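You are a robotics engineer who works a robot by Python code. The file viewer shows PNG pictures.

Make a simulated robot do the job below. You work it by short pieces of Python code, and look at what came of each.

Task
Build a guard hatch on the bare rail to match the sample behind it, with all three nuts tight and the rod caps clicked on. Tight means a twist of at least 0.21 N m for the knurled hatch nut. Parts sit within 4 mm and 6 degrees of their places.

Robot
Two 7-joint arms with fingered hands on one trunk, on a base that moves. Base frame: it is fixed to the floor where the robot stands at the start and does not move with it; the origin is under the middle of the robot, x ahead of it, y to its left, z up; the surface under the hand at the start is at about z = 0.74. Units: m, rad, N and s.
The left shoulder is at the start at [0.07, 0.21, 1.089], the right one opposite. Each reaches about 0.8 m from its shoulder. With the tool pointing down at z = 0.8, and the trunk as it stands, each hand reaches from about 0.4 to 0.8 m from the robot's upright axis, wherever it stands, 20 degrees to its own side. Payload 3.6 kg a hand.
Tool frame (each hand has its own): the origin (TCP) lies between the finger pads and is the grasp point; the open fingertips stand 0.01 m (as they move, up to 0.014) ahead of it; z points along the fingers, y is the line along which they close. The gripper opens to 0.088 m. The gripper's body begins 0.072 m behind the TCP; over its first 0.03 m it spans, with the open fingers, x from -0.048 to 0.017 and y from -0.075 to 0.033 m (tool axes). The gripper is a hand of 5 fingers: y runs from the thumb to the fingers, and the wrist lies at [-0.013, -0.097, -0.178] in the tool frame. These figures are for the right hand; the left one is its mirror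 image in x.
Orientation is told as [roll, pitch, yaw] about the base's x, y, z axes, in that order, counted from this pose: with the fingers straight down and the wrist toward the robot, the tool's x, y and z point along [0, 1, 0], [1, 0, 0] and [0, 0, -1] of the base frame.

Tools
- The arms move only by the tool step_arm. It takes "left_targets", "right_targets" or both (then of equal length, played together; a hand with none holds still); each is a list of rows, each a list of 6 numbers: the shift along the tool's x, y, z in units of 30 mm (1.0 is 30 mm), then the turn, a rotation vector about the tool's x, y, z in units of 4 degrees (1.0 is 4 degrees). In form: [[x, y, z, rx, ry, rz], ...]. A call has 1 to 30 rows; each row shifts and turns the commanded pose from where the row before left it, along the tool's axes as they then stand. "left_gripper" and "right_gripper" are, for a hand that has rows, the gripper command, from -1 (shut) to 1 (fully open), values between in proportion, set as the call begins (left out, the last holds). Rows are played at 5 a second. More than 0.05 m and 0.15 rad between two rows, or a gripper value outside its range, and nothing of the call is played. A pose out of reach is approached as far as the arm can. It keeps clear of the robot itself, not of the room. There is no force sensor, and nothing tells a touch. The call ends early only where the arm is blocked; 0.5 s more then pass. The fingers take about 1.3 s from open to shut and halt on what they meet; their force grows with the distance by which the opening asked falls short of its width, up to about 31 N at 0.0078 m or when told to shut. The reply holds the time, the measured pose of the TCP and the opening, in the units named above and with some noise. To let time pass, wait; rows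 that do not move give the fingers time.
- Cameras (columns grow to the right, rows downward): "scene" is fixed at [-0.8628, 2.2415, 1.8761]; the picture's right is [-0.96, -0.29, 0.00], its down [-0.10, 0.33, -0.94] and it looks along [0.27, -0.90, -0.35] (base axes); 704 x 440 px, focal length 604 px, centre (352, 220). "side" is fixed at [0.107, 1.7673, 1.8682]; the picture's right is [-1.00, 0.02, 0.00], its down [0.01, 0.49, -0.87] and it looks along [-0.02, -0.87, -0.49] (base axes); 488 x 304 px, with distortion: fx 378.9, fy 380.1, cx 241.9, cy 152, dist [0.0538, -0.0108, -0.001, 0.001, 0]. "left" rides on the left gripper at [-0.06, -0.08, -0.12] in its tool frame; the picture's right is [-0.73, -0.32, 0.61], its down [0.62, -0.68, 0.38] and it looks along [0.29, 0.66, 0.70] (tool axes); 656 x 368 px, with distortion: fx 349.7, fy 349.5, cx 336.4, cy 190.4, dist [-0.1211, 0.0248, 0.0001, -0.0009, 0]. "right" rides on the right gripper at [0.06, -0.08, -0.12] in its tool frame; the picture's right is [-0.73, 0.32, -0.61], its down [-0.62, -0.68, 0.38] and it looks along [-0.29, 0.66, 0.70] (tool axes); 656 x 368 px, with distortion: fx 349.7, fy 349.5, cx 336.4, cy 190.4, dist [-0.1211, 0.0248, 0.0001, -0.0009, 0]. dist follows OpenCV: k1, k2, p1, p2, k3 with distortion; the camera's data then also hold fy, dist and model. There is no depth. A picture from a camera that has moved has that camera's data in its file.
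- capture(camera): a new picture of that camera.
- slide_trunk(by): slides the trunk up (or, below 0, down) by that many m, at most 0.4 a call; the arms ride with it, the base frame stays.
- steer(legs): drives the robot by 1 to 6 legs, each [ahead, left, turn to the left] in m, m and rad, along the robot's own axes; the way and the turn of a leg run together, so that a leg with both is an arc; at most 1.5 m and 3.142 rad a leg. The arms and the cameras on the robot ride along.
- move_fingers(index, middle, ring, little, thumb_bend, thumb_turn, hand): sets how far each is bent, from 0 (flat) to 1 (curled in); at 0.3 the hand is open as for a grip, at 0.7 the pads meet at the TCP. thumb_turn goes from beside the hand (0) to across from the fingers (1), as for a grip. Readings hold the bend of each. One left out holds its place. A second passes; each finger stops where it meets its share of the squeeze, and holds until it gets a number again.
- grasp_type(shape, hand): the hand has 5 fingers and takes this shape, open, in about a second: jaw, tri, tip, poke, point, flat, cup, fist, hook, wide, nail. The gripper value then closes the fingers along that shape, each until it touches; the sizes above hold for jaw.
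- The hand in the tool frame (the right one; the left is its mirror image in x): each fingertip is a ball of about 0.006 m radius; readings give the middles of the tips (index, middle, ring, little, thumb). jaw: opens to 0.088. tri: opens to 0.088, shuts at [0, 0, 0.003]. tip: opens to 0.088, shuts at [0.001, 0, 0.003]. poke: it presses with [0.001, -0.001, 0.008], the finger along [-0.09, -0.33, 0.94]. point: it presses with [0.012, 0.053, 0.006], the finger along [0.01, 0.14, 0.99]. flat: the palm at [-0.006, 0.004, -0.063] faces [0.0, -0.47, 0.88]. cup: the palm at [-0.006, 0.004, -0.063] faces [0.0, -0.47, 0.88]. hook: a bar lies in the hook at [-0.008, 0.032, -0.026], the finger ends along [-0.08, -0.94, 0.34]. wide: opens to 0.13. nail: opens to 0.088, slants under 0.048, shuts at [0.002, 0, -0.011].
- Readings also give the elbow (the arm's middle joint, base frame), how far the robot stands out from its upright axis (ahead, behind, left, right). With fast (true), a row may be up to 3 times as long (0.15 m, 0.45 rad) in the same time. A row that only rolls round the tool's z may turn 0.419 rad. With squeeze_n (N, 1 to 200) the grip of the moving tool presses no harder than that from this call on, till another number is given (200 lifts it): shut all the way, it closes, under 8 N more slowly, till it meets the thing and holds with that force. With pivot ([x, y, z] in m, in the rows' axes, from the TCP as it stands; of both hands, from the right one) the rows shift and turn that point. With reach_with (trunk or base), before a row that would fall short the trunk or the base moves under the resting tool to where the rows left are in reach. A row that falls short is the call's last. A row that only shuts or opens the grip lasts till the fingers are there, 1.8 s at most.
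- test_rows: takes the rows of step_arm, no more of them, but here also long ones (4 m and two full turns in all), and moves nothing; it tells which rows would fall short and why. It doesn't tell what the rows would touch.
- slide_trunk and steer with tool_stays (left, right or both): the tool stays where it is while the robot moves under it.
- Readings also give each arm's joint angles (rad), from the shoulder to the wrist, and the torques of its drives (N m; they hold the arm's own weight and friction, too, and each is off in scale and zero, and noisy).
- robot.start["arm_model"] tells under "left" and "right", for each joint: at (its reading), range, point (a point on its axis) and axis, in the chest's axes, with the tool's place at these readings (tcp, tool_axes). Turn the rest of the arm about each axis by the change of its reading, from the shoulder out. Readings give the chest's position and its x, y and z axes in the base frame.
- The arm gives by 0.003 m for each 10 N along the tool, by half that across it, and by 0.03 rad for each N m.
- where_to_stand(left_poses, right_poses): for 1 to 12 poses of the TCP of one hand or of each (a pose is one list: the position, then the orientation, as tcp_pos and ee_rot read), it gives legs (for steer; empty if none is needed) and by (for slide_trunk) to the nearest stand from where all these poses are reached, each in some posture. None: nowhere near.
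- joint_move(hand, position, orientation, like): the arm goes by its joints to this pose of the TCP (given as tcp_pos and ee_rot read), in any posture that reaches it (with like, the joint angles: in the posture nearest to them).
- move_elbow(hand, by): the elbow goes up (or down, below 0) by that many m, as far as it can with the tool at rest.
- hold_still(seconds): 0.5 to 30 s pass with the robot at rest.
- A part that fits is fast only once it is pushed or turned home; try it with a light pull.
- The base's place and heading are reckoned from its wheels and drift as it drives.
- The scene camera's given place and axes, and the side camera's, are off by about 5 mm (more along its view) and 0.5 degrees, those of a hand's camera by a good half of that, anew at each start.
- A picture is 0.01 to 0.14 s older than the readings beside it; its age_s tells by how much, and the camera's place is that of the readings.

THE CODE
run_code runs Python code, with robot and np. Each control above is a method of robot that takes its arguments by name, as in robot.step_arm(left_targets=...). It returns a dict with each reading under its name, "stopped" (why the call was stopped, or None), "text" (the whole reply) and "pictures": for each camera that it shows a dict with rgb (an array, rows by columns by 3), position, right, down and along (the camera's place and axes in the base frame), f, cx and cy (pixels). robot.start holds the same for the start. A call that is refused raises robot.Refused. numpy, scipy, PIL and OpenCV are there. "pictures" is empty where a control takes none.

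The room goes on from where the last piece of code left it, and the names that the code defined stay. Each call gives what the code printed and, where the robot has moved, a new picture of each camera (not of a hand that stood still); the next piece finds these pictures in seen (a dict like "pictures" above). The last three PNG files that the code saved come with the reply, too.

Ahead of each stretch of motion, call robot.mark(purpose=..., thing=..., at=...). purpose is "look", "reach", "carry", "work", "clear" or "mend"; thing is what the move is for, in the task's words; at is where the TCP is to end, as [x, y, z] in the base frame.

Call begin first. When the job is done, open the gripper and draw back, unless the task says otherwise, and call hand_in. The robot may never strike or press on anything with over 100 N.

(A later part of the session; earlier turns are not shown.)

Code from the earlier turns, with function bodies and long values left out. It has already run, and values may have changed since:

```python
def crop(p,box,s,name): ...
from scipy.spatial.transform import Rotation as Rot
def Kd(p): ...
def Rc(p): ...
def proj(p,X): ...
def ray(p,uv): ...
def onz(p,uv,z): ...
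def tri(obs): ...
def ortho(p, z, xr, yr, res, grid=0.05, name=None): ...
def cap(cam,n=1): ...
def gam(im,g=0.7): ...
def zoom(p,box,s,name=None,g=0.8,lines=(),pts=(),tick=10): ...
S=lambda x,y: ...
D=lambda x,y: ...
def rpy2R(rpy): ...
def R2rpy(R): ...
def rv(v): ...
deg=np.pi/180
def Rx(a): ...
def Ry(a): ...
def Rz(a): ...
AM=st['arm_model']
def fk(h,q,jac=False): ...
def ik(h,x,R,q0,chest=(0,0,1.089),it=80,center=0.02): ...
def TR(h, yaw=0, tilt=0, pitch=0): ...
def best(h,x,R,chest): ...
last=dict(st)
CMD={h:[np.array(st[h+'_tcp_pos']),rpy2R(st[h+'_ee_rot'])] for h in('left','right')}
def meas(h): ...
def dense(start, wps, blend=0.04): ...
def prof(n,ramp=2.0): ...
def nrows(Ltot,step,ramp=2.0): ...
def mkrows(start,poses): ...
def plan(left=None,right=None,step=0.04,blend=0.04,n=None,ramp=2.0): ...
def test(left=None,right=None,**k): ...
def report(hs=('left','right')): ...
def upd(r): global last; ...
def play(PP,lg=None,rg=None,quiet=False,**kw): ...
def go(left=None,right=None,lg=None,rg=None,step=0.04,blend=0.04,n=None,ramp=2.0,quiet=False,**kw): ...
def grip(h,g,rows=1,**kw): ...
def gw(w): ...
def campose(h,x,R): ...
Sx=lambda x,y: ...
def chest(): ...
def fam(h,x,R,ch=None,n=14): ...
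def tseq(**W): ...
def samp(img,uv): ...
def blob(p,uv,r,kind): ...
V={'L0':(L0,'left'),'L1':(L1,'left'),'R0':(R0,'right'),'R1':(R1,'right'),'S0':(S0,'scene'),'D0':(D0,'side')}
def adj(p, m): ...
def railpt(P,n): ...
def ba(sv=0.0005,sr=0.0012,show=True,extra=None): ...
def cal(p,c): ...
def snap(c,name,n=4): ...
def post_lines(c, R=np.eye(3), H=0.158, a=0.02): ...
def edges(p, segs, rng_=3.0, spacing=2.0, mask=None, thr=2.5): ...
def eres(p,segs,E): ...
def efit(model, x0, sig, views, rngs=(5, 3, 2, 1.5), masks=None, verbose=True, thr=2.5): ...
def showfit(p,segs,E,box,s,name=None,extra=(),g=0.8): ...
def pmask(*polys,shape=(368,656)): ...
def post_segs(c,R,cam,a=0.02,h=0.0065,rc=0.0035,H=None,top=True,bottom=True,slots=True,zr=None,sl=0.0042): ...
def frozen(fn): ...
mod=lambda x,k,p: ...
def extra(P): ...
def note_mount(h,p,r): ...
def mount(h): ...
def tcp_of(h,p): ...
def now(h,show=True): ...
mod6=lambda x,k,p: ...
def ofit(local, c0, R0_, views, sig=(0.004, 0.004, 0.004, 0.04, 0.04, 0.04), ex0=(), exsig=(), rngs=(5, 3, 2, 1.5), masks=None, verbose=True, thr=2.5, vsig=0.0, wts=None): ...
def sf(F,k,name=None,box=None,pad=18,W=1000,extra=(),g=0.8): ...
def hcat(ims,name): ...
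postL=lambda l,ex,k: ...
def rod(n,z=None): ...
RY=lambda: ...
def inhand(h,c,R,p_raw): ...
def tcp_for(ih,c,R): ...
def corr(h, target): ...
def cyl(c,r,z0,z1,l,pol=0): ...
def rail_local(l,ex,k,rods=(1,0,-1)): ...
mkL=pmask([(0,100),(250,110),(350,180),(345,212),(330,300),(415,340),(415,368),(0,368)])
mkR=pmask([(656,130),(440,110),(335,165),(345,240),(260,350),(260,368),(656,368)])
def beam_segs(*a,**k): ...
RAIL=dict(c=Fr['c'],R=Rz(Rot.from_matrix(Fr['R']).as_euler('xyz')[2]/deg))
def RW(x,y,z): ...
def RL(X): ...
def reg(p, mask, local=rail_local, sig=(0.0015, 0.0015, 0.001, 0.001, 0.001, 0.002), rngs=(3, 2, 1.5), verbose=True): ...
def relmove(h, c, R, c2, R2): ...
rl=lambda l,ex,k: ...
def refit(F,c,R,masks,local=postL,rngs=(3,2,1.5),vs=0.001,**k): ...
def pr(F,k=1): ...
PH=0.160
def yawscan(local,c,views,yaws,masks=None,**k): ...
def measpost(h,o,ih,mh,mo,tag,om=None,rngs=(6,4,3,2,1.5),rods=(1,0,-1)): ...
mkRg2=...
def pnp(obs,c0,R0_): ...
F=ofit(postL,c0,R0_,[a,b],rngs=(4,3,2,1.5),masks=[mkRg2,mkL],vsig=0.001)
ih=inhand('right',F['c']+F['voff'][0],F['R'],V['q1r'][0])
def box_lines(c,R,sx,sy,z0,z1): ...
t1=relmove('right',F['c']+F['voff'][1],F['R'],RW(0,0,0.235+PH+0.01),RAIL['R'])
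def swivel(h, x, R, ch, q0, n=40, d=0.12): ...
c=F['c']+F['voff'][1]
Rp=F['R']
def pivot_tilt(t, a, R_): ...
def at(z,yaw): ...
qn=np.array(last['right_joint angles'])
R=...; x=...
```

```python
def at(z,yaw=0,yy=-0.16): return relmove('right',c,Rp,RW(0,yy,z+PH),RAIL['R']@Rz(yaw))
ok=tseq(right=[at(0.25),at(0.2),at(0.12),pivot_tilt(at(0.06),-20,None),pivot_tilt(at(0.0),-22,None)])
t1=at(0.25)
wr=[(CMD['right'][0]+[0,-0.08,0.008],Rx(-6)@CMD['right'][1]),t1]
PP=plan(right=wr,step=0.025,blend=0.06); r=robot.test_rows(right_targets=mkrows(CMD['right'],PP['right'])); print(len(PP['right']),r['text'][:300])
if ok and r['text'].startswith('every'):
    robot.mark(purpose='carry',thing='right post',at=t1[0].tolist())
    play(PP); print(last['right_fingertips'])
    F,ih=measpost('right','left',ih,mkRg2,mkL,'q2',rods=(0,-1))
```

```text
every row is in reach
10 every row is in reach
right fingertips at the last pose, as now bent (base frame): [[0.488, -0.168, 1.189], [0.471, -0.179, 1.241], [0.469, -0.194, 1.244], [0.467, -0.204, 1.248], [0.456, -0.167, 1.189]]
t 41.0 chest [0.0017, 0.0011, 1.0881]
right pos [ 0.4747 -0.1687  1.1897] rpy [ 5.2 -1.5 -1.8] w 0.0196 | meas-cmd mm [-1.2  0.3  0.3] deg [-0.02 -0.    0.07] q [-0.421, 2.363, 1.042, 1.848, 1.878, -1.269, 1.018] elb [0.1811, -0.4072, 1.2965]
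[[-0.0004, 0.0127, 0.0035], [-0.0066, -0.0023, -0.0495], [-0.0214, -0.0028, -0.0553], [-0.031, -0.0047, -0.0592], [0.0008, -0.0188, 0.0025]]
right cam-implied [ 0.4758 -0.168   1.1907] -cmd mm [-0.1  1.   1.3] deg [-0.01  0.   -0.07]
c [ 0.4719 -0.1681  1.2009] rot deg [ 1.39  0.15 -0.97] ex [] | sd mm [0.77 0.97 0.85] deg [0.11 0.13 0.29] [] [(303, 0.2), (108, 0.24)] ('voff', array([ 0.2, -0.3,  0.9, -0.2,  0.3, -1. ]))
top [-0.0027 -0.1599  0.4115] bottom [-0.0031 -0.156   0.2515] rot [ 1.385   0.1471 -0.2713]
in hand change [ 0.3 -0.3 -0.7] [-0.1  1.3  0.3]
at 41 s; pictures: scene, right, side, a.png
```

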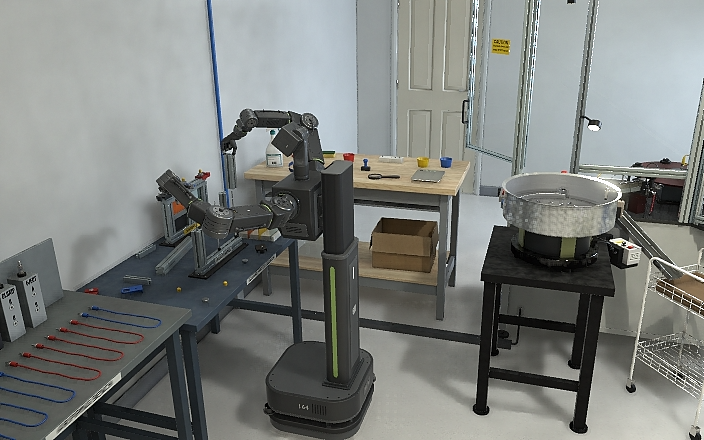

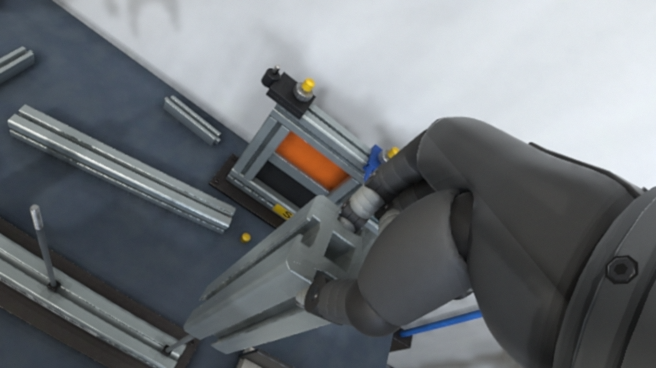

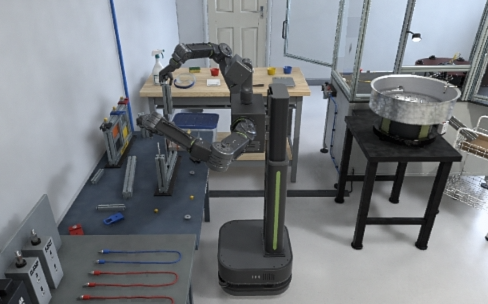

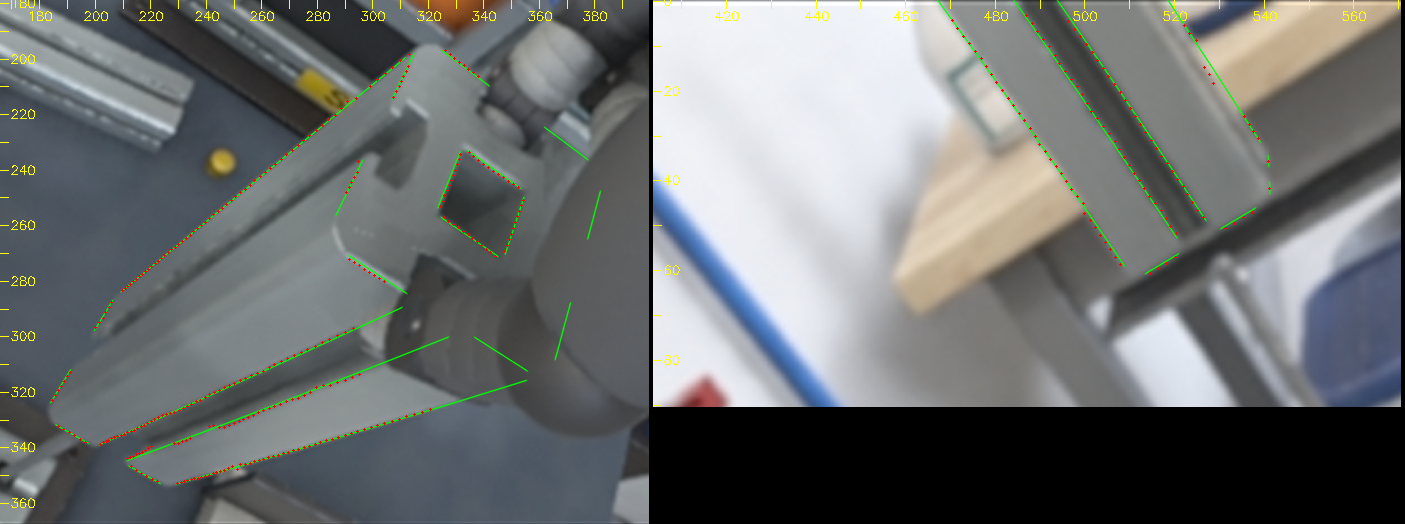

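```python
mpost=pmask([(180,325),(205,280),(315,190),(656,100),(656,368),(200,368)])
ar,_=reg(F['views'][0],mpost|mkR)
F2=ofit(postL,F['c'],F['R'],[ar,F['views'][1]],rngs=(3,2,1.5),masks=[mkRg2,mkL],vsig=0.0007); pr(F2,0); pr(F2,1)
c=F2['c']; Rp=F2['R']
t1=at(0.238); t2=at(0.205)
robot.mark(purpose='carry',thing='right post',at=at(0)[0].tolist())
play({'right':[t1,t1]+[(t1[0]+(t2[0]-t1[0])*u,t1[1]) for u in(0.2,0.45,0.75,1)]})
F,ih=measpost('right','left',ih,mkRg2,mkL,'q3',rods=(0,))
```

```text
c [ 0.4768 -0.0077  0.7888] rot deg [ 0.01  0.01 -0.72] ex [] | sd mm [0.17 0.27 0.86] deg [0.05 0.05 0.08] [] [(331, 0.27)] 
c [ 0.4717 -0.1686  1.201 ] rot deg [ 1.38  0.15 -0.96] ex [] | sd mm [0.59 0.71 0.76] deg [0.11 0.13 0.29] [] [(303, 0.2), (107, 0.23)] ('voff', array([-0.1, -0.2,  0.4,  0. ,  0.1, -0.4]))
top [-0.0027 -0.1608  0.413 ] bottom [-0.0031 -0.1569  0.253 ] rot [ 1.3809  0.1491 -0.2635]
top [-0.0026 -0.1604  0.4121] bottom [-0.003  -0.1566  0.2522] rot [ 1.3809  0.1491 -0.2635]
t 42.7 chest [0.0018, 0.001, 1.0881]
right pos [ 0.4777 -0.1671  1.1432] rpy [ 4.2 -1.8 -1.7] w 0.0196 | meas-cmd mm [-0.9  1.6  1.3] deg [ 0.32 -0.13 -0.11] q [-0.452, 2.34, 0.977, 1.969, 1.777, -1.182, 1.107] elb [0.1873, -0.4165, 1.2868]
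right cam-implied [ 0.4791 -0.1669  1.1421] -cmd mm [0.6 1.8 0.2] deg [ 0.2  -0.16 -0.28]
c [ 0.4758 -0.167   1.1529] rot deg [ 0.31 -0.12 -0.9 ] ex [] | sd mm [0.75 0.94 0.83] deg [0.11 0.12 0.28] [] [(301, 0.21), (191, 0.22)] ('voff', array([-0.2, -0.1,  0.2,  0.2,  0.1, -0.2]))
top [ 0.0017 -0.1589  0.3643] bottom [ 0.002  -0.1581  0.2043] rot [ 0.3109 -0.1161 -0.2003]
in hand change [-0.   0.3  0.1] [ 0.   0.1 -0. ]
at 43 s; pictures: scene, right, side, a.png
```

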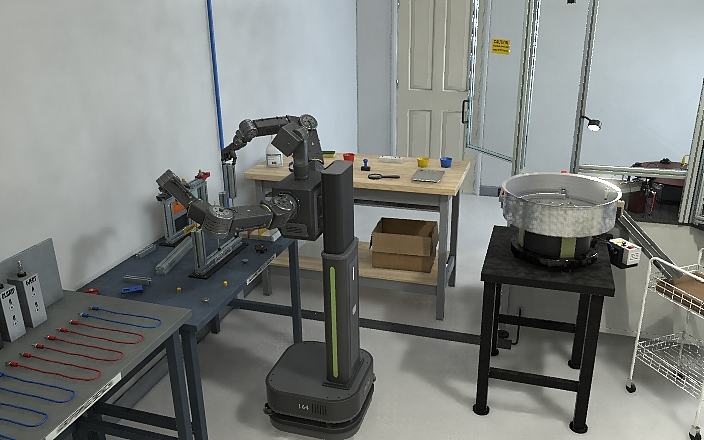

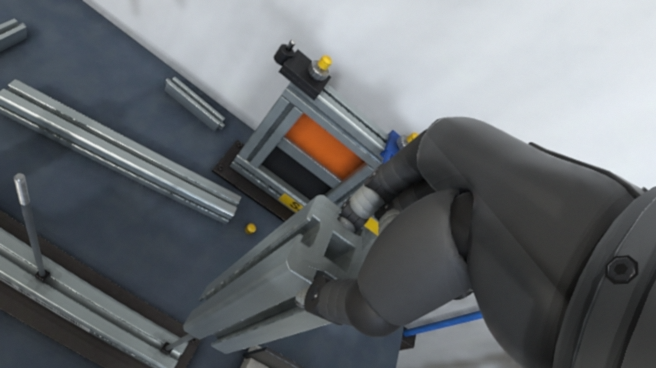

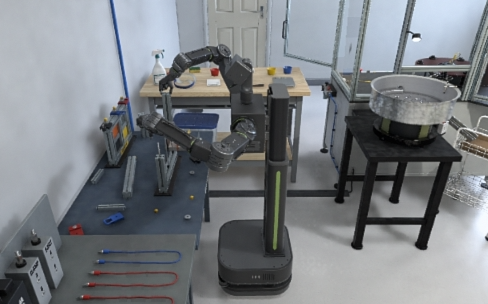

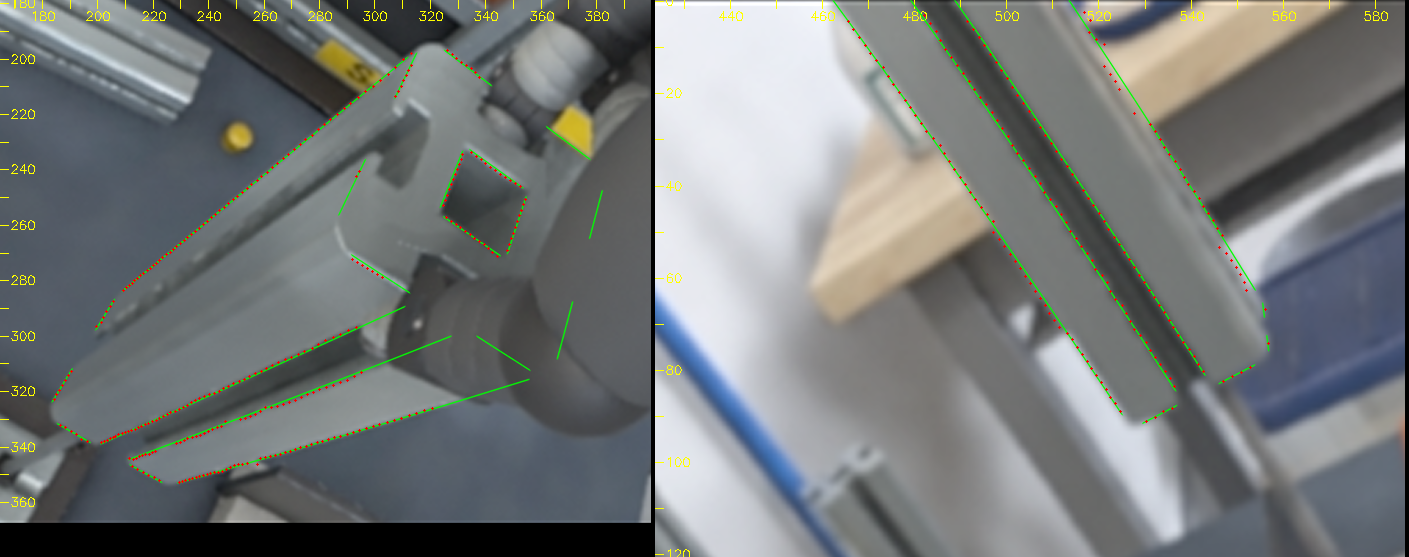

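```python
c=F['c']; Rp=F['R']
wr=[at(0.17),at(0.10),pivot_tilt(at(0.055),-18,None),pivot_tilt(at(0.035),-23,None),pivot_tilt(at(0.02),-20.5,None)]
PP=plan(right=wr,step=0.022,blend=0.01); r=robot.test_rows(right_targets=mkrows(CMD['right'],PP['right'])); print(len(PP['right']),r['text'][:100])
if r['text'].startswith('every'):
    play(PP); print(last['right_fingertips'])
    pv=np.array([0,0,0.003]); Q=Ry(20.5).T
    ih=(pv+Q@(ih[0]-pv),Q@ih[1])
    mrodR=pmask([(352,90),(400,100),(345,255),(315,250)])
    F,ih=measpost('right','left',ih,mkRg2|mrodR,mkL,'q4',rods=(0,))
```

```text
14 every row is in reach
right fingertips at the last pose, as now bent (base frame): [[0.49, -0.169, 0
t 46.1 chest [0.002, 0.0004, 1.0904]
right pos [ 0.474  -0.1706  0.9618] rpy [21.1 -1.7 -1.1] w 0.0183 | meas-cmd mm [-3.1  0.2  4.6] deg [-2.96 -0.05  0.16] q [-0.782, 2.059, 0.777, 2.276, 1.171, -0.744, 1.506] elb [0.1982, -0.4686, 1.1926]
[[-0.0004, 0.0127, 0.0035], [-0.0066, -0.0023, -0.0495], [-0.0214, -0.0028, -0.0553], [-0.031, -0.0047, -0.0592], [-0.0046, -0.0189, 0.0007]]
right cam-implied [ 0.4761 -0.17    0.9616] -cmd mm [-1.   0.8  4.4] deg [-2.97 -0.05  0.17]
c [ 0.4725 -0.1723  0.9714] rot deg [ 2.9  -2.32  7.65] ex [] | sd mm [0.75 0.91 0.86] deg [0.08 0.14 0.31] [] [(213, 0.12), (203, 0.17)] ('voff', array([ 0.4, -0.3,  0.7, -0.4,  0.3, -0.7]))
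top [-0.0022 -0.164   0.1822] bottom [ 0.0031 -0.1551  0.0225] rot [ 2.8952 -2.3244  8.3465]
in hand change [-4.2  0.4 -0.8] [ 1.   6.5 -8. ]
at 46 s; pictures: scene, right, side, a.png
```

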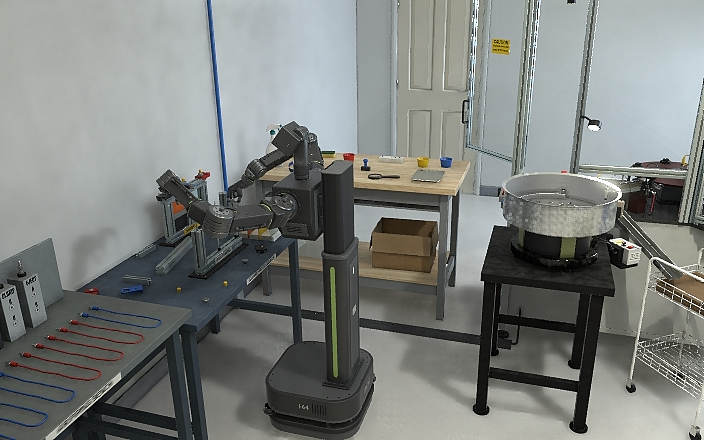

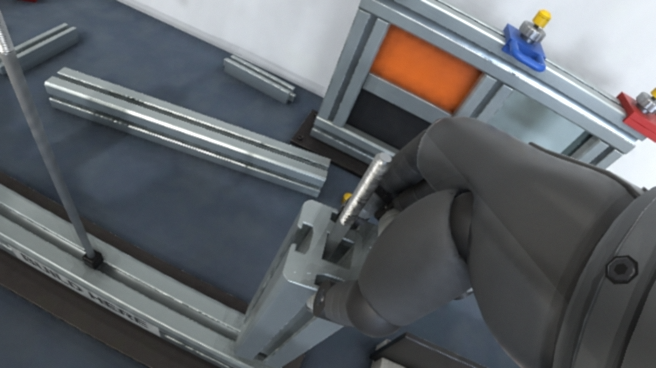

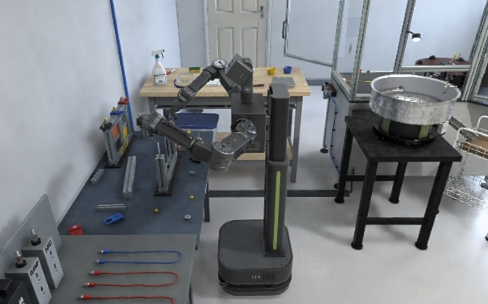

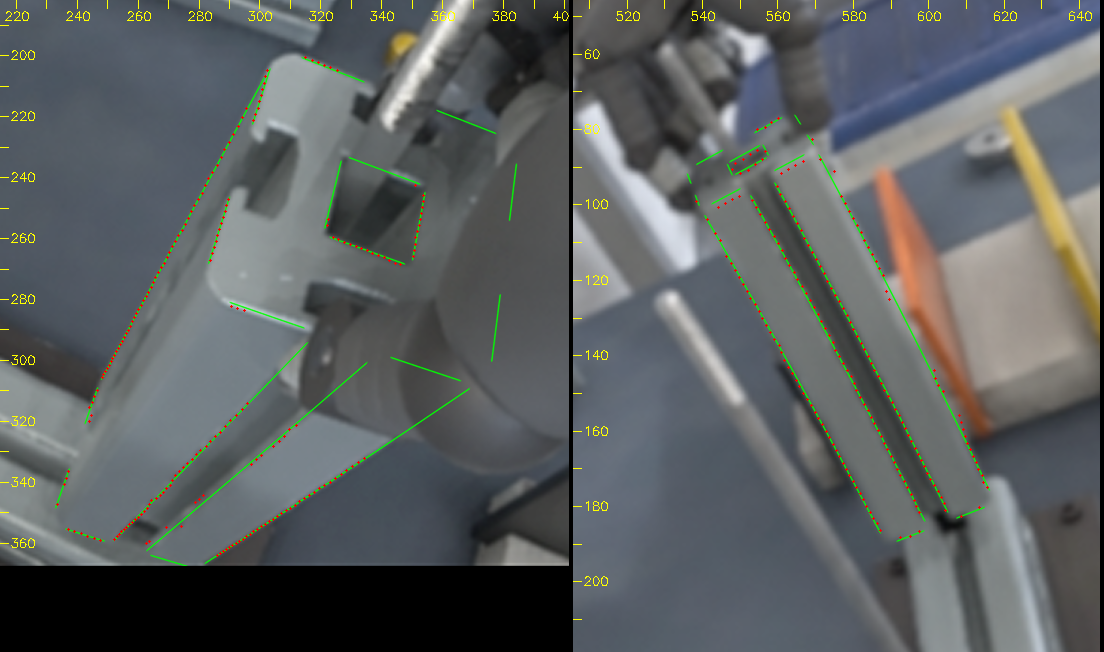

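```python
print(last['right_joint torques'])
robot.mark(purpose='mend',thing='right post',at=at(0.018)[0].tolist())
t1=pivot_tilt(at(0.019),-11,None)
go(right=[t1],n=4); print(last['right_fingertips'],last['right_joint torques'])
F,ih=measpost('right','left',ih,mkRg2|mrodR,mkL,'q5',rods=(0,))
x,R=tcp_of('right',V['q5r'][0]); print('rod tip in tool',R.T@(RW(0,-0.16,0.235)-x))
```

```text
[4.62, 2.71, 5.7, -1.24, 0.55, 1.09, 1.38]
Traceback (most recent call last):
  File "code45", line 5, in <module>
    go(right=[t1],n=4); print(last['right_fingertips'],last['right_joint torques'])
    ~~^^^^^^^^^^^^^^^^
  File "code8", line 71, in go
    return play(plan(left,right,step,blend,n,ramp),lg,rg,quiet,**kw)
  File "code8", line 61, in play
    r=upd(robot.step_arm(**a,**kw))
          ~~~~~~~~~~~~~~^^^^^^^^^^
Refused: row 2 steps farther than a row can; nothing moved
at 46 s; pictures: scene, side
```

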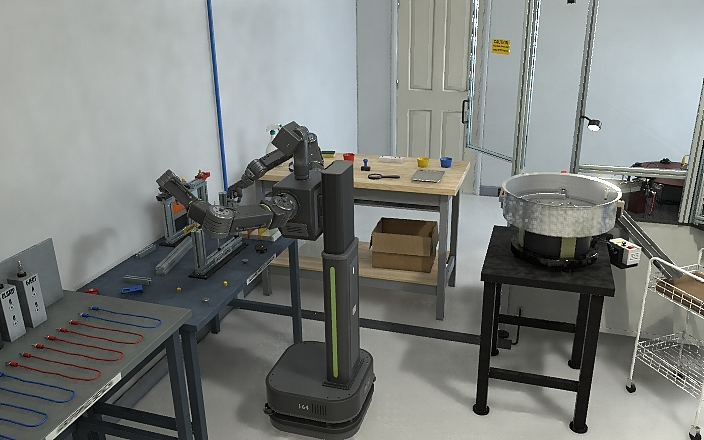

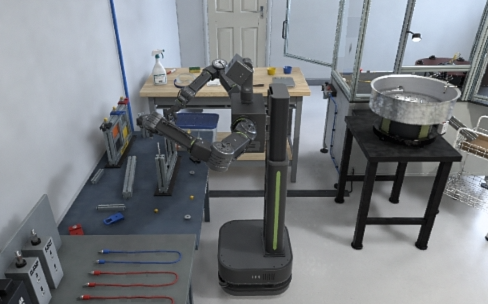

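```python
del at
t1=pivot_tilt(CMD['right'],9,None); print(t1[0]-CMD['right'][0],R2rpy(t1[1])/deg)
robot.mark(purpose='mend',thing='right post',at=t1[0].tolist())
go(right=[t1],n=4); print(last['right_fingertips'],last['right_joint torques'])
F,ih=measpost('right','left',ih,mkRg2|mrodR,mkL,'q5',rods=(0,))
x,R=tcp_of('right',V['q5r'][0]); print('rod tip in tool',R.T@(RW(0,-0.16,0.235)-x))
```

```text
[0.     0.0004 0.0002] [15.0434 -1.6051 -1.3933]
t 47.2 chest [0.0031, -0.0012, 1.0903]
right pos [ 0.4766 -0.1715  0.9581] rpy [14.3 -1.9 -1.2] w 0.017 | meas-cmd mm [-0.5 -1.1  0.8] deg [-0.78 -0.27  0.17] q [-0.763, 2.145, 0.777, 2.281, 1.155, -0.836, 1.538] elb [0.2096, -0.4566, 1.2071]
[[0.0005, 0.0118, 0.0023], [-0.0066, -0.0023, -0.0495], [-0.0214, -0.0028, -0.0553], [-0.031, -0.0047, -0.0592], [-0.0015, -0.0186, 0.0021]] [7.16, 4.12, 8.67, -1.28, 0.08, 0.91, 0.59]
right cam-implied [ 0.4768 -0.1709  0.9602] -cmd mm [-0.3 -0.6  2.9] deg [-0.87 -0.25  0.01]
c [ 0.474  -0.1727  0.9701] rot deg [ 2.86 -1.49  2.67] ex [] | sd mm [0.75 0.91 0.87] deg [0.09 0.13 0.27] [] [(242, 0.13), (210, 0.2)] ('voff', array([-0.3,  0.1,  0.7, -0.1, -0. , -0.1]))
top [-0.0004 -0.1647  0.1815] bottom [ 0.0033 -0.1564  0.0217] rot [ 2.8638 -1.4904  3.3698]
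in hand change [-0.3  0.1  0.1] [-0.5  6.6  4.8]
rod tip in tool [ 0.0183 -0.0004 -0.0606]
at 47 s; pictures: scene, right, side, a.png
```

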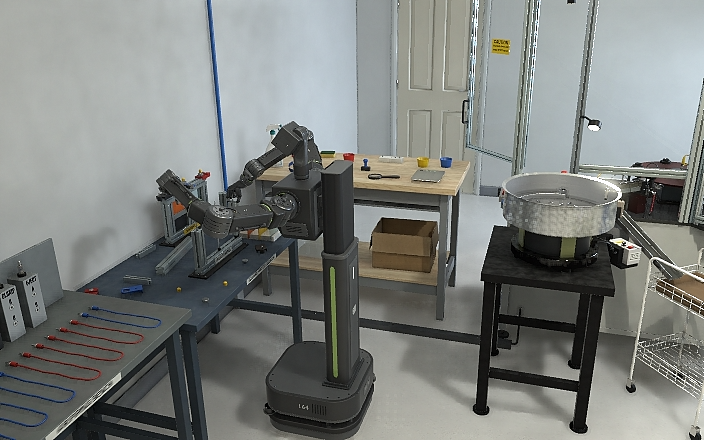

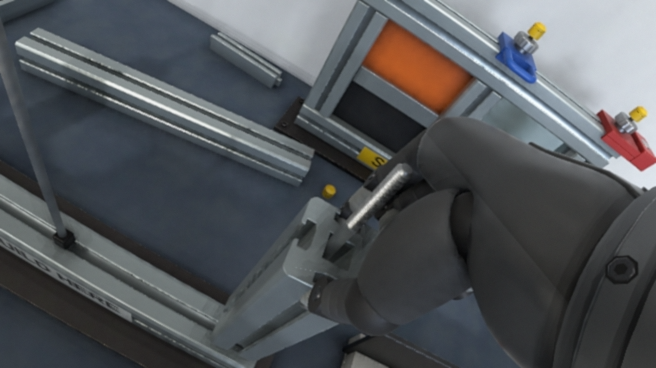

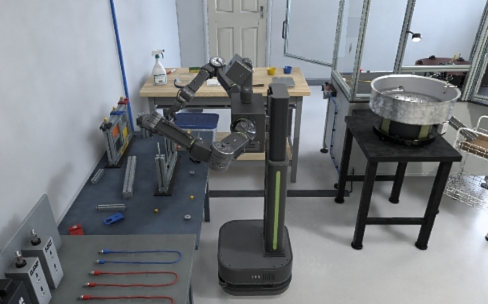

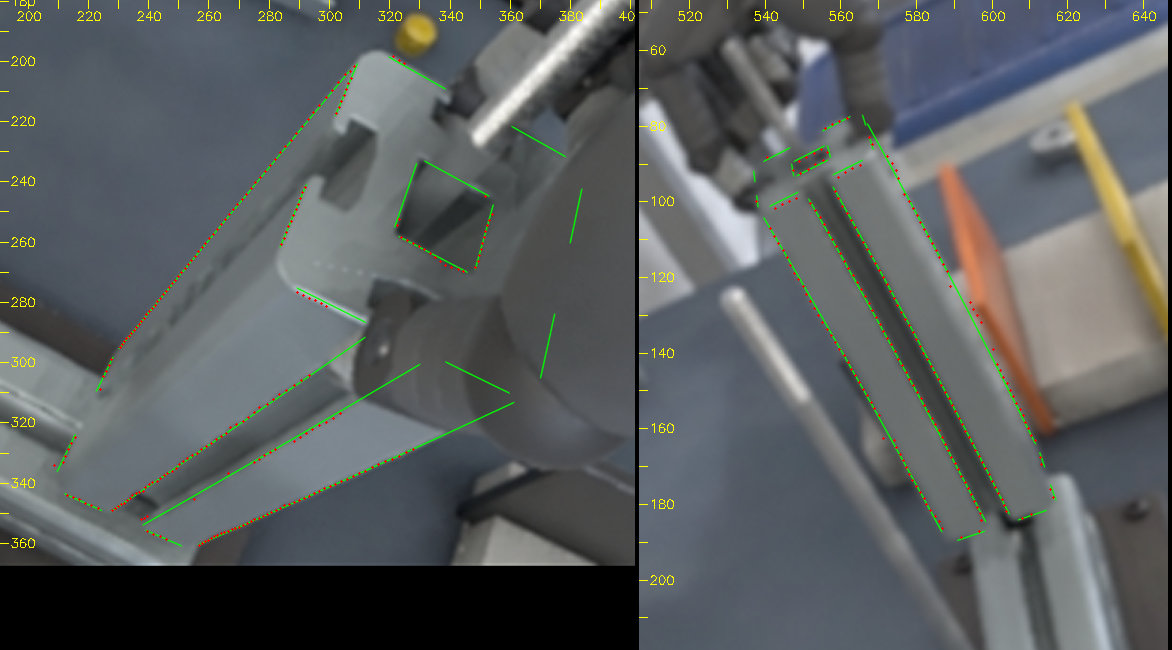

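```python
x,R=CMD['right']
t1=pivot_tilt((x+[0.0,0.002,-0.002],R),6.0,None); t1=(t1[0],Ry(0.5)@t1[1])
go(right=[t1],n=4); print(last['right_fingertips'],last['right_joint torques'])
F,ih=measpost('right','left',ih,mkRg2|mrodR,mkL,'q6',rods=(0,))
x,R=tcp_of('right',V['q6r'][0]); print('rod tip in tool',R.T@(RW(0,-0.16,0.235)-x))
```

```text
t 48.4 chest [0.0029, -0.0013, 1.0904]
right pos [ 0.4784 -0.1684  0.9571] rpy [ 8.5 -1.4 -1.1] w 0.0165 | meas-cmd mm [ 1.3 -0.3  1.7] deg [-0.5  -0.26  0.24] q [-0.756, 2.231, 0.778, 2.274, 1.168, -0.901, 1.55] elb [0.2232, -0.4419, 1.2241]
[[0.0001, 0.0125, 0.0027], [-0.0066, -0.0023, -0.0495], [-0.0214, -0.0028, -0.0553], [-0.031, -0.0047, -0.0592], [0.0015, -0.0177, 0.0021]] [6.77, 3.99, 7.95, -1.28, -0.03, 0.91, 0.47]
right cam-implied [ 0.4764 -0.1678  0.9566] -cmd mm [-0.7  0.2  1.2] deg [-0.42 -0.16  0.24]
c [ 0.4766 -0.1737  0.9531] rot deg [ 0.96  0.15 -9.2 ] ex [] | sd mm [0.79 1.   1.04] deg [0.19 0.22 0.34] [] [(186, 0.25), (164, 0.23)] ('voff', array([ 3.1,  0.3,  0.1, -3.2, -0.4, -0.3]))
top [-0.0009 -0.1661  0.1644] bottom [-0.0009 -0.1633  0.0044] rot [ 0.964   0.1476 -8.5029]
in hand change [-6.9  6.1 13.3] [-1.3  3.4 12. ]
rod tip in tool [ 0.0098 -0.0005 -0.0662]
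at 48 s; pictures: scene, right, side, a.png
```

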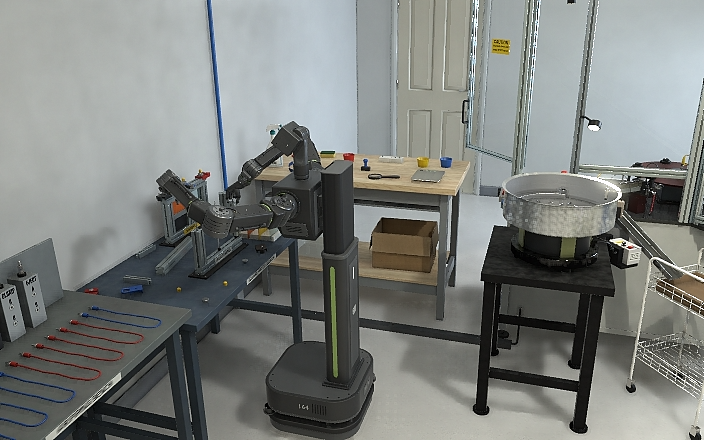

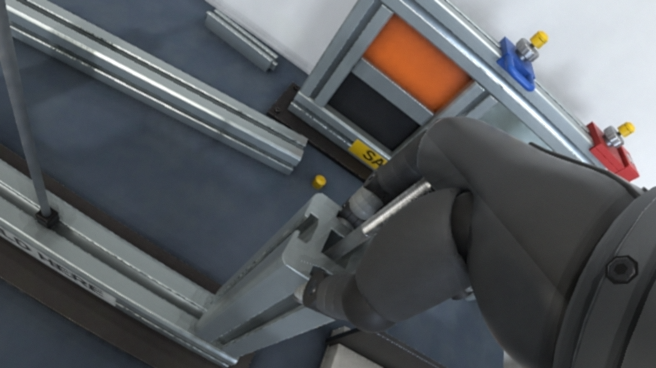

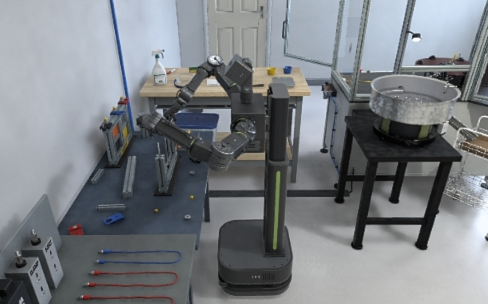

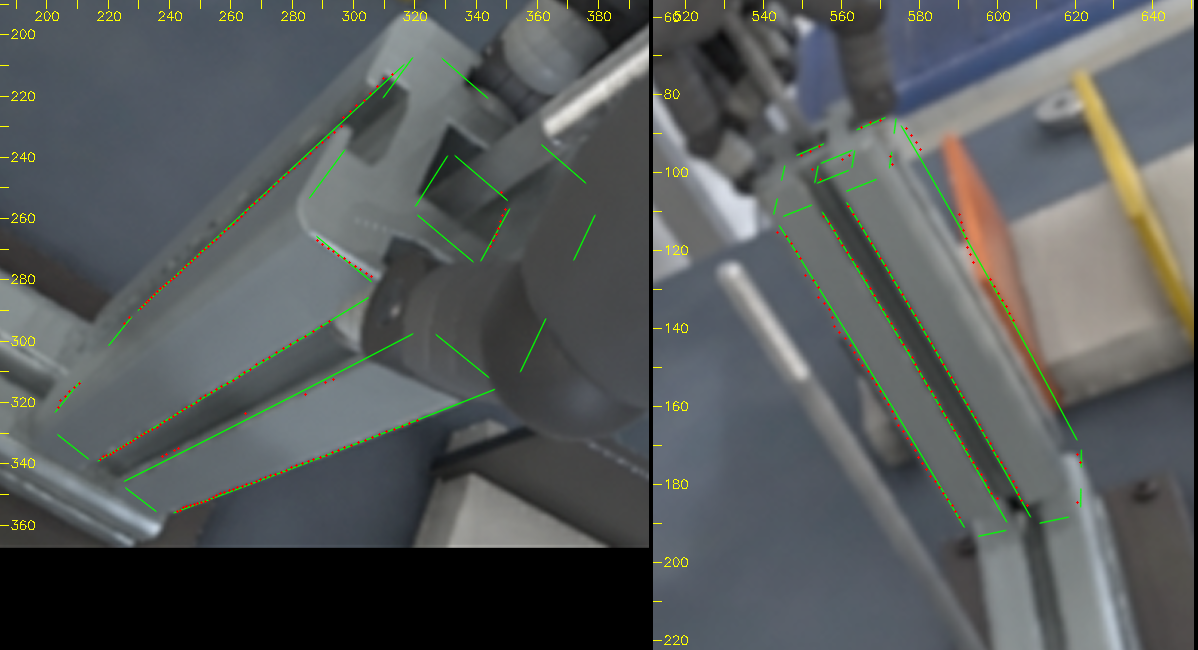

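```python
mrodR=pmask([(425,175),(440,190),(335,262),(320,250)])
def msfit(local,cands,views,masks,rngs=(4,3,2,1.5),**k):
    out=[]
    for c0,R0_ in cands:
        F_=ofit(local,c0,R0_,views,rngs=rngs,masks=masks,verbose=False,**k)
        sc=sum((E[:,6]*(abs(eres(p,sg,E))<0.6)).sum() for p,sg,E in zip(views,F_['segs'],F_['Es'])); out.append((sc,F_))
    print('scores',[round(o[0]) for o in out]); return max(out,key=lambda o:o[0])[1]
F=msfit(postL,[(RW(0,-0.162,0.178),RAIL['R']@Rx(a)@Rz(b)) for a in(1,2.5) for b in(-3,1)],F['views'],[mkRg2|mrodR,mkL],vsig=0.001); pr(F)
hcat([sf(F,0,W=650),sf(F,1,W=750,pad=30)],'a.png')
```

```text
scores [375, 376, 376, 374]
top [ 0.0004 -0.1601  0.1795] bottom [-0.0006 -0.1561  0.0196] rot [ 1.3888  0.4075 -1.7239]
at 48 s; pictures: a.png
```

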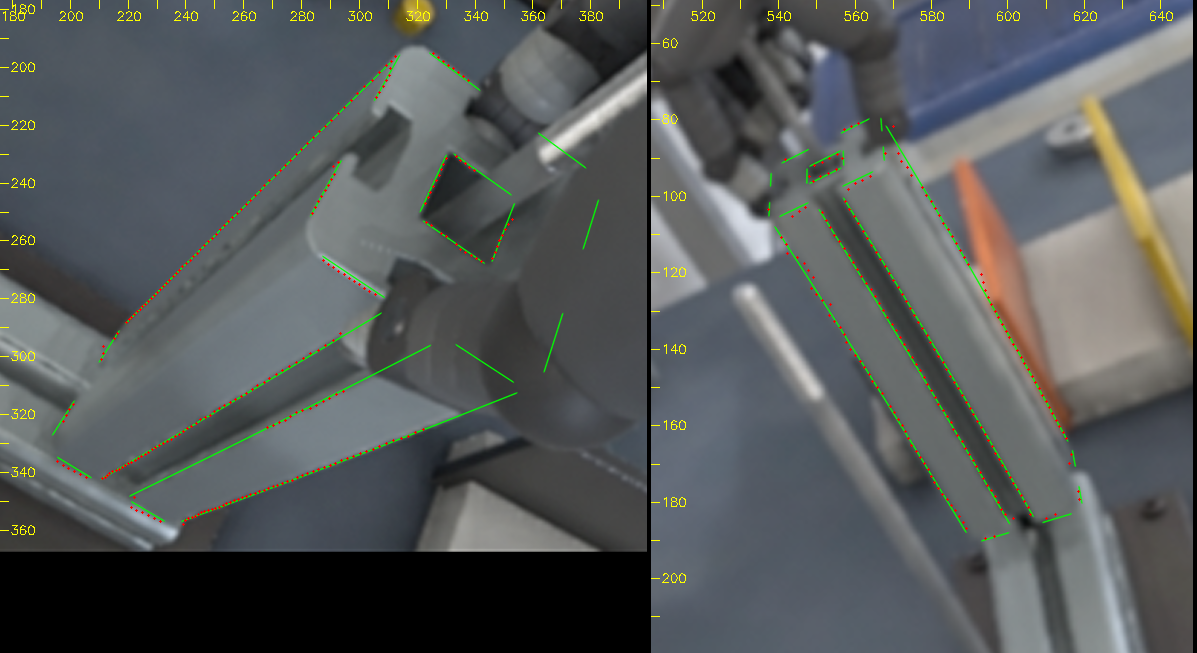

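```python
x,R=CMD['right']
t1=pivot_tilt((x+[0.0,-0.0005,0.0],R),4.3,None); t1=(t1[0],Rz(1.0)@t1[1])
go(right=[t1],n=3); print(last['right_fingertips'],last['right_joint torques'])
a=snap('right','q7r'); b=snap('left','q7l'); b,_=reg(b,mkL,verbose=False,local=lambda l,ex,k:rail_local(l,ex,k,(0,)))
F=msfit(postL,[(RW(0,-0.16,0.179),RAIL['R']@Rx(a_)@Rz(b_)) for a_ in(-0.5,1) for b_ in(-2,1)],[a,b],[mkRg2|mrodR,mkL],vsig=0.001); pr(F)
hcat([sf(F,0,W=650),sf(F,1,W=750,pad=30)],'a.png')
```

```text
t 49.4 chest [0.003, -0.0011, 1.0903]
right pos [ 0.474  -0.1673  0.9578] rpy [ 4.5 -1.2 -0.2] w 0.0155 | meas-cmd mm [-3.1  1.   2.4] deg [-0.26 -0.1   0.22] q [-0.744, 2.281, 0.777, 2.272, 1.182, -0.939, 1.536] elb [0.2315, -0.4274, 1.2368]
[[0.0001, 0.0125, 0.0027], [-0.0066, -0.0023, -0.0495], [-0.0214, -0.0028, -0.0553], [-0.031, -0.0047, -0.0592], [0.0029, -0.0184, 0.0019]] [7.49, 3.58, 7.54, -1.51, -0.47, 0.45, 0.24]
scores [371, 369, 369, 372]
top [-0.0009 -0.158   0.18  ] bottom [-0.0022 -0.1563  0.02  ] rot [ 0.5837  0.4754 -3.3102]
at 49 s; pictures: scene, right, side, a.png
```

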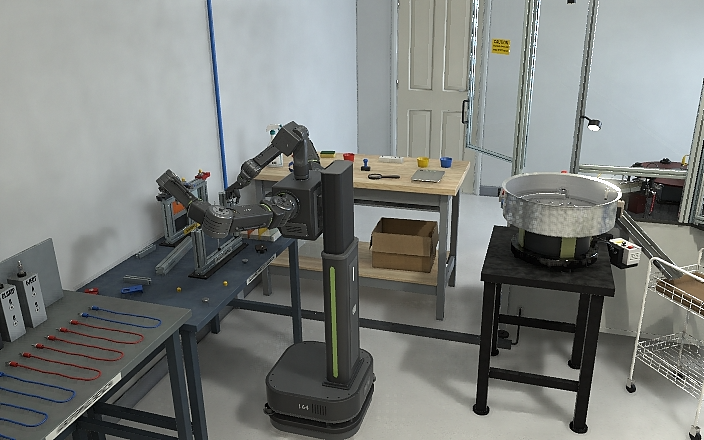

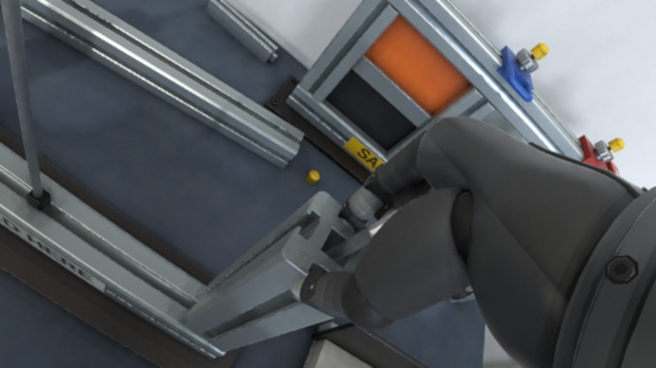

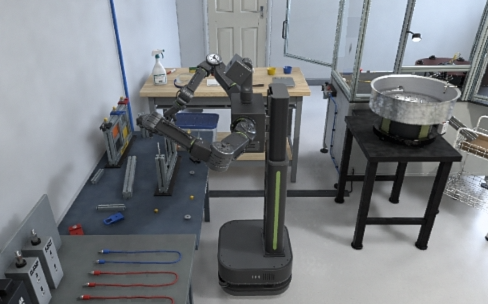

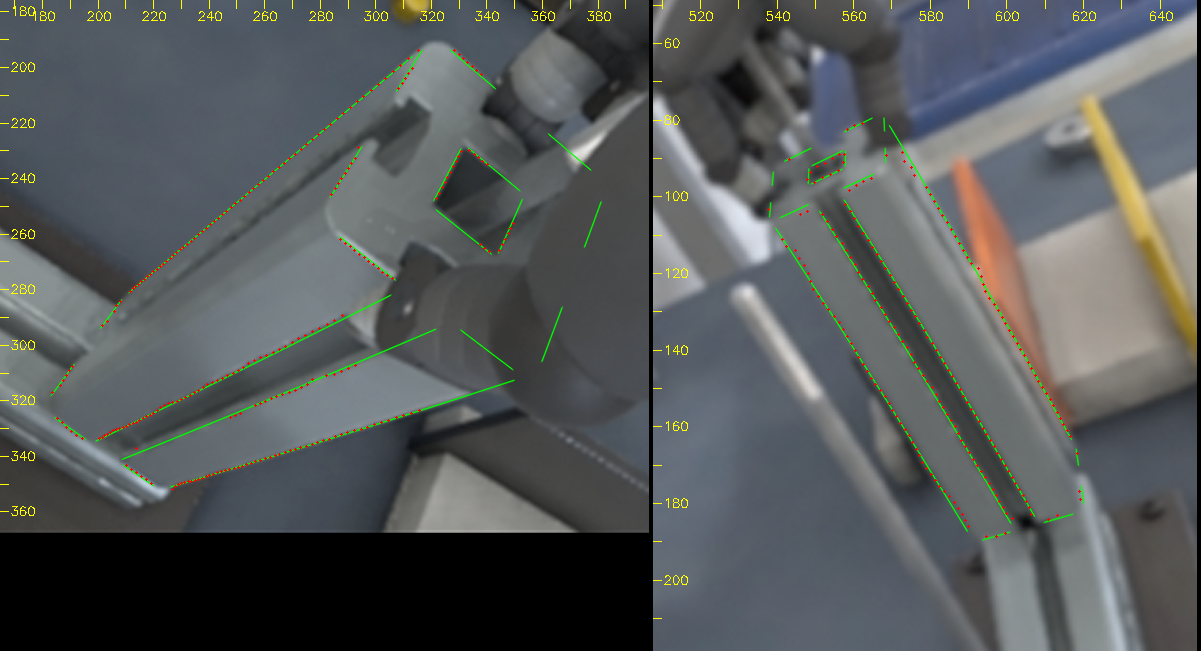

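```python
t1=relmove('right',F['c']+F['voff'][1],F['R'],RW(0,-0.1603,0.181),RAIL['R']@Rx(-0.2))
print(t1[0]-CMD['right'][0])
go(right=[t1],n=3); print(last['right_fingertips'],last['right_joint torques'])
a=snap('right','q8r'); b=snap('left','q8l'); b,_=reg(b,mkL,verbose=False,local=lambda l,ex,k:rail_local(l,ex,k,(0,)))
F=msfit(postL,[(RW(0,-0.16,0.18),RAIL['R']@Rx(a_)@Rz(b_)) for a_ in(-0.5,0.5) for b_ in(-2,1)],[a,b],[mkRg2|mrodR,mkL],vsig=0.001); pr(F)
hcat([sf(F,0,W=650),sf(F,1,W=750,pad=30)],'a.png')
```

```text
[ 0.0011 -0.0023  0.0011]
t 50.6 chest [0.0029, -0.0007, 1.0904]
right pos [ 0.477  -0.17    0.9585] rpy [ 4.1 -1.6  3.2] w 0.0149 | meas-cmd mm [-1.2  0.6  2. ] deg [ 0.21 -0.06  0.22] q [-0.735, 2.26, 0.766, 2.265, 1.19, -0.902, 1.454] elb [0.2256, -0.4338, 1.232]
[[0.0002, 0.0125, 0.0045], [-0.0066, -0.0023, -0.0495], [-0.0214, -0.0028, -0.0553], [-0.031, -0.0047, -0.0592], [0.0029, -0.0184, 0.0019]] [7.01, 3.62, 7.16, -1.93, -0.53, 0.19, 0.09]
scores [381, 385, 381, 383]
top [-0.0007 -0.159   0.1828] bottom [-0.0015 -0.1556  0.0228] rot [1.222  0.2814 0.1047]
at 51 s; pictures: scene, right, side, a.png
```

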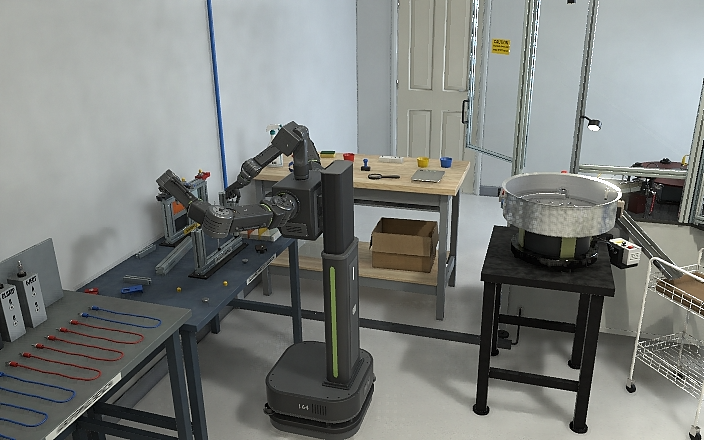

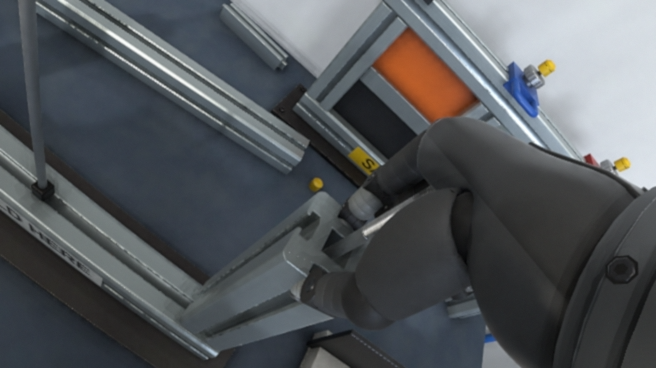

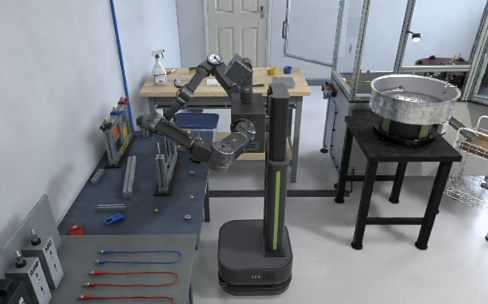

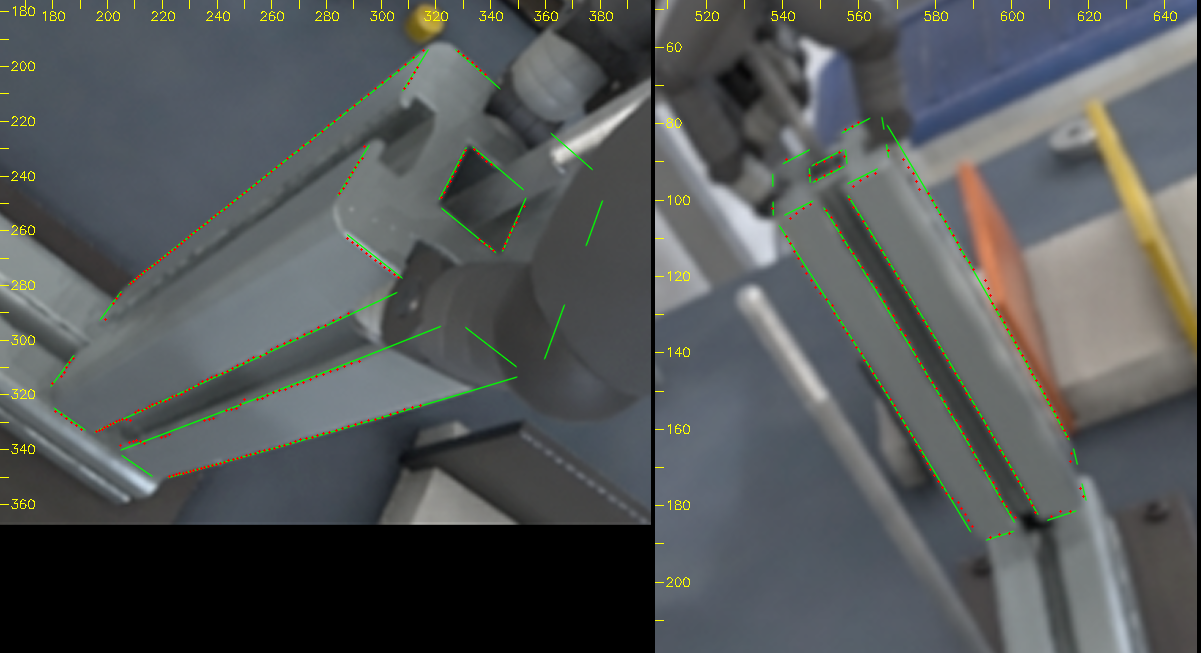

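```python
x,R=CMD['right']
t1=pivot_tilt((x+[0.0007,-0.001,-0.002],R),3.0,None)
go(right=[t1],n=3); print(last['right_fingertips'],last['right_joint torques'])
a=snap('right','q9r'); b=snap('left','q9l'); b,_=reg(b,mkL,verbose=False,local=lambda l,ex,k:rail_local(l,ex,k,(0,)))
F=msfit(postL,[(RW(0,-0.16,0.18),RAIL['R']@Rx(a_)@Rz(b_)) for a_ in(-1,0.5) for b_ in(-2,1)],[a,b],[mkRg2|mrodR,mkL],vsig=0.001); pr(F)
hcat([sf(F,0,W=650),sf(F,1,W=750,pad=30)],'a.png')
```

```text
t 51.5 chest [0.0033, 0.0003, 1.0897]
right pos [ 0.4782 -0.1708  0.9561] rpy [ 1.1 -1.5  3. ] w 0.0133 | meas-cmd mm [-0.7  0.7  1.6] deg [ 0.23 -0.01  0.05] q [-0.738, 2.299, 0.763, 2.262, 1.176, -0.932, 1.466] elb [0.2322, -0.426, 1.2382]
[[0.0012, 0.0126, 0.0045], [-0.0066, -0.0023, -0.0495], [-0.0214, -0.0028, -0.0553], [-0.031, -0.0047, -0.0592], [0.0026, -0.0196, 0.0029]] [6.96, 2.62, 6.52, -1.9, -0.65, -0.03, -0.05]
scores [373, 374, 374, 373]
top [ 0.0002 -0.1607  0.1789] bottom [ 0.0013 -0.1636  0.019 ] rot [-1.0493 -0.3637  0.1338]
at 52 s; pictures: scene, side, a.png
```

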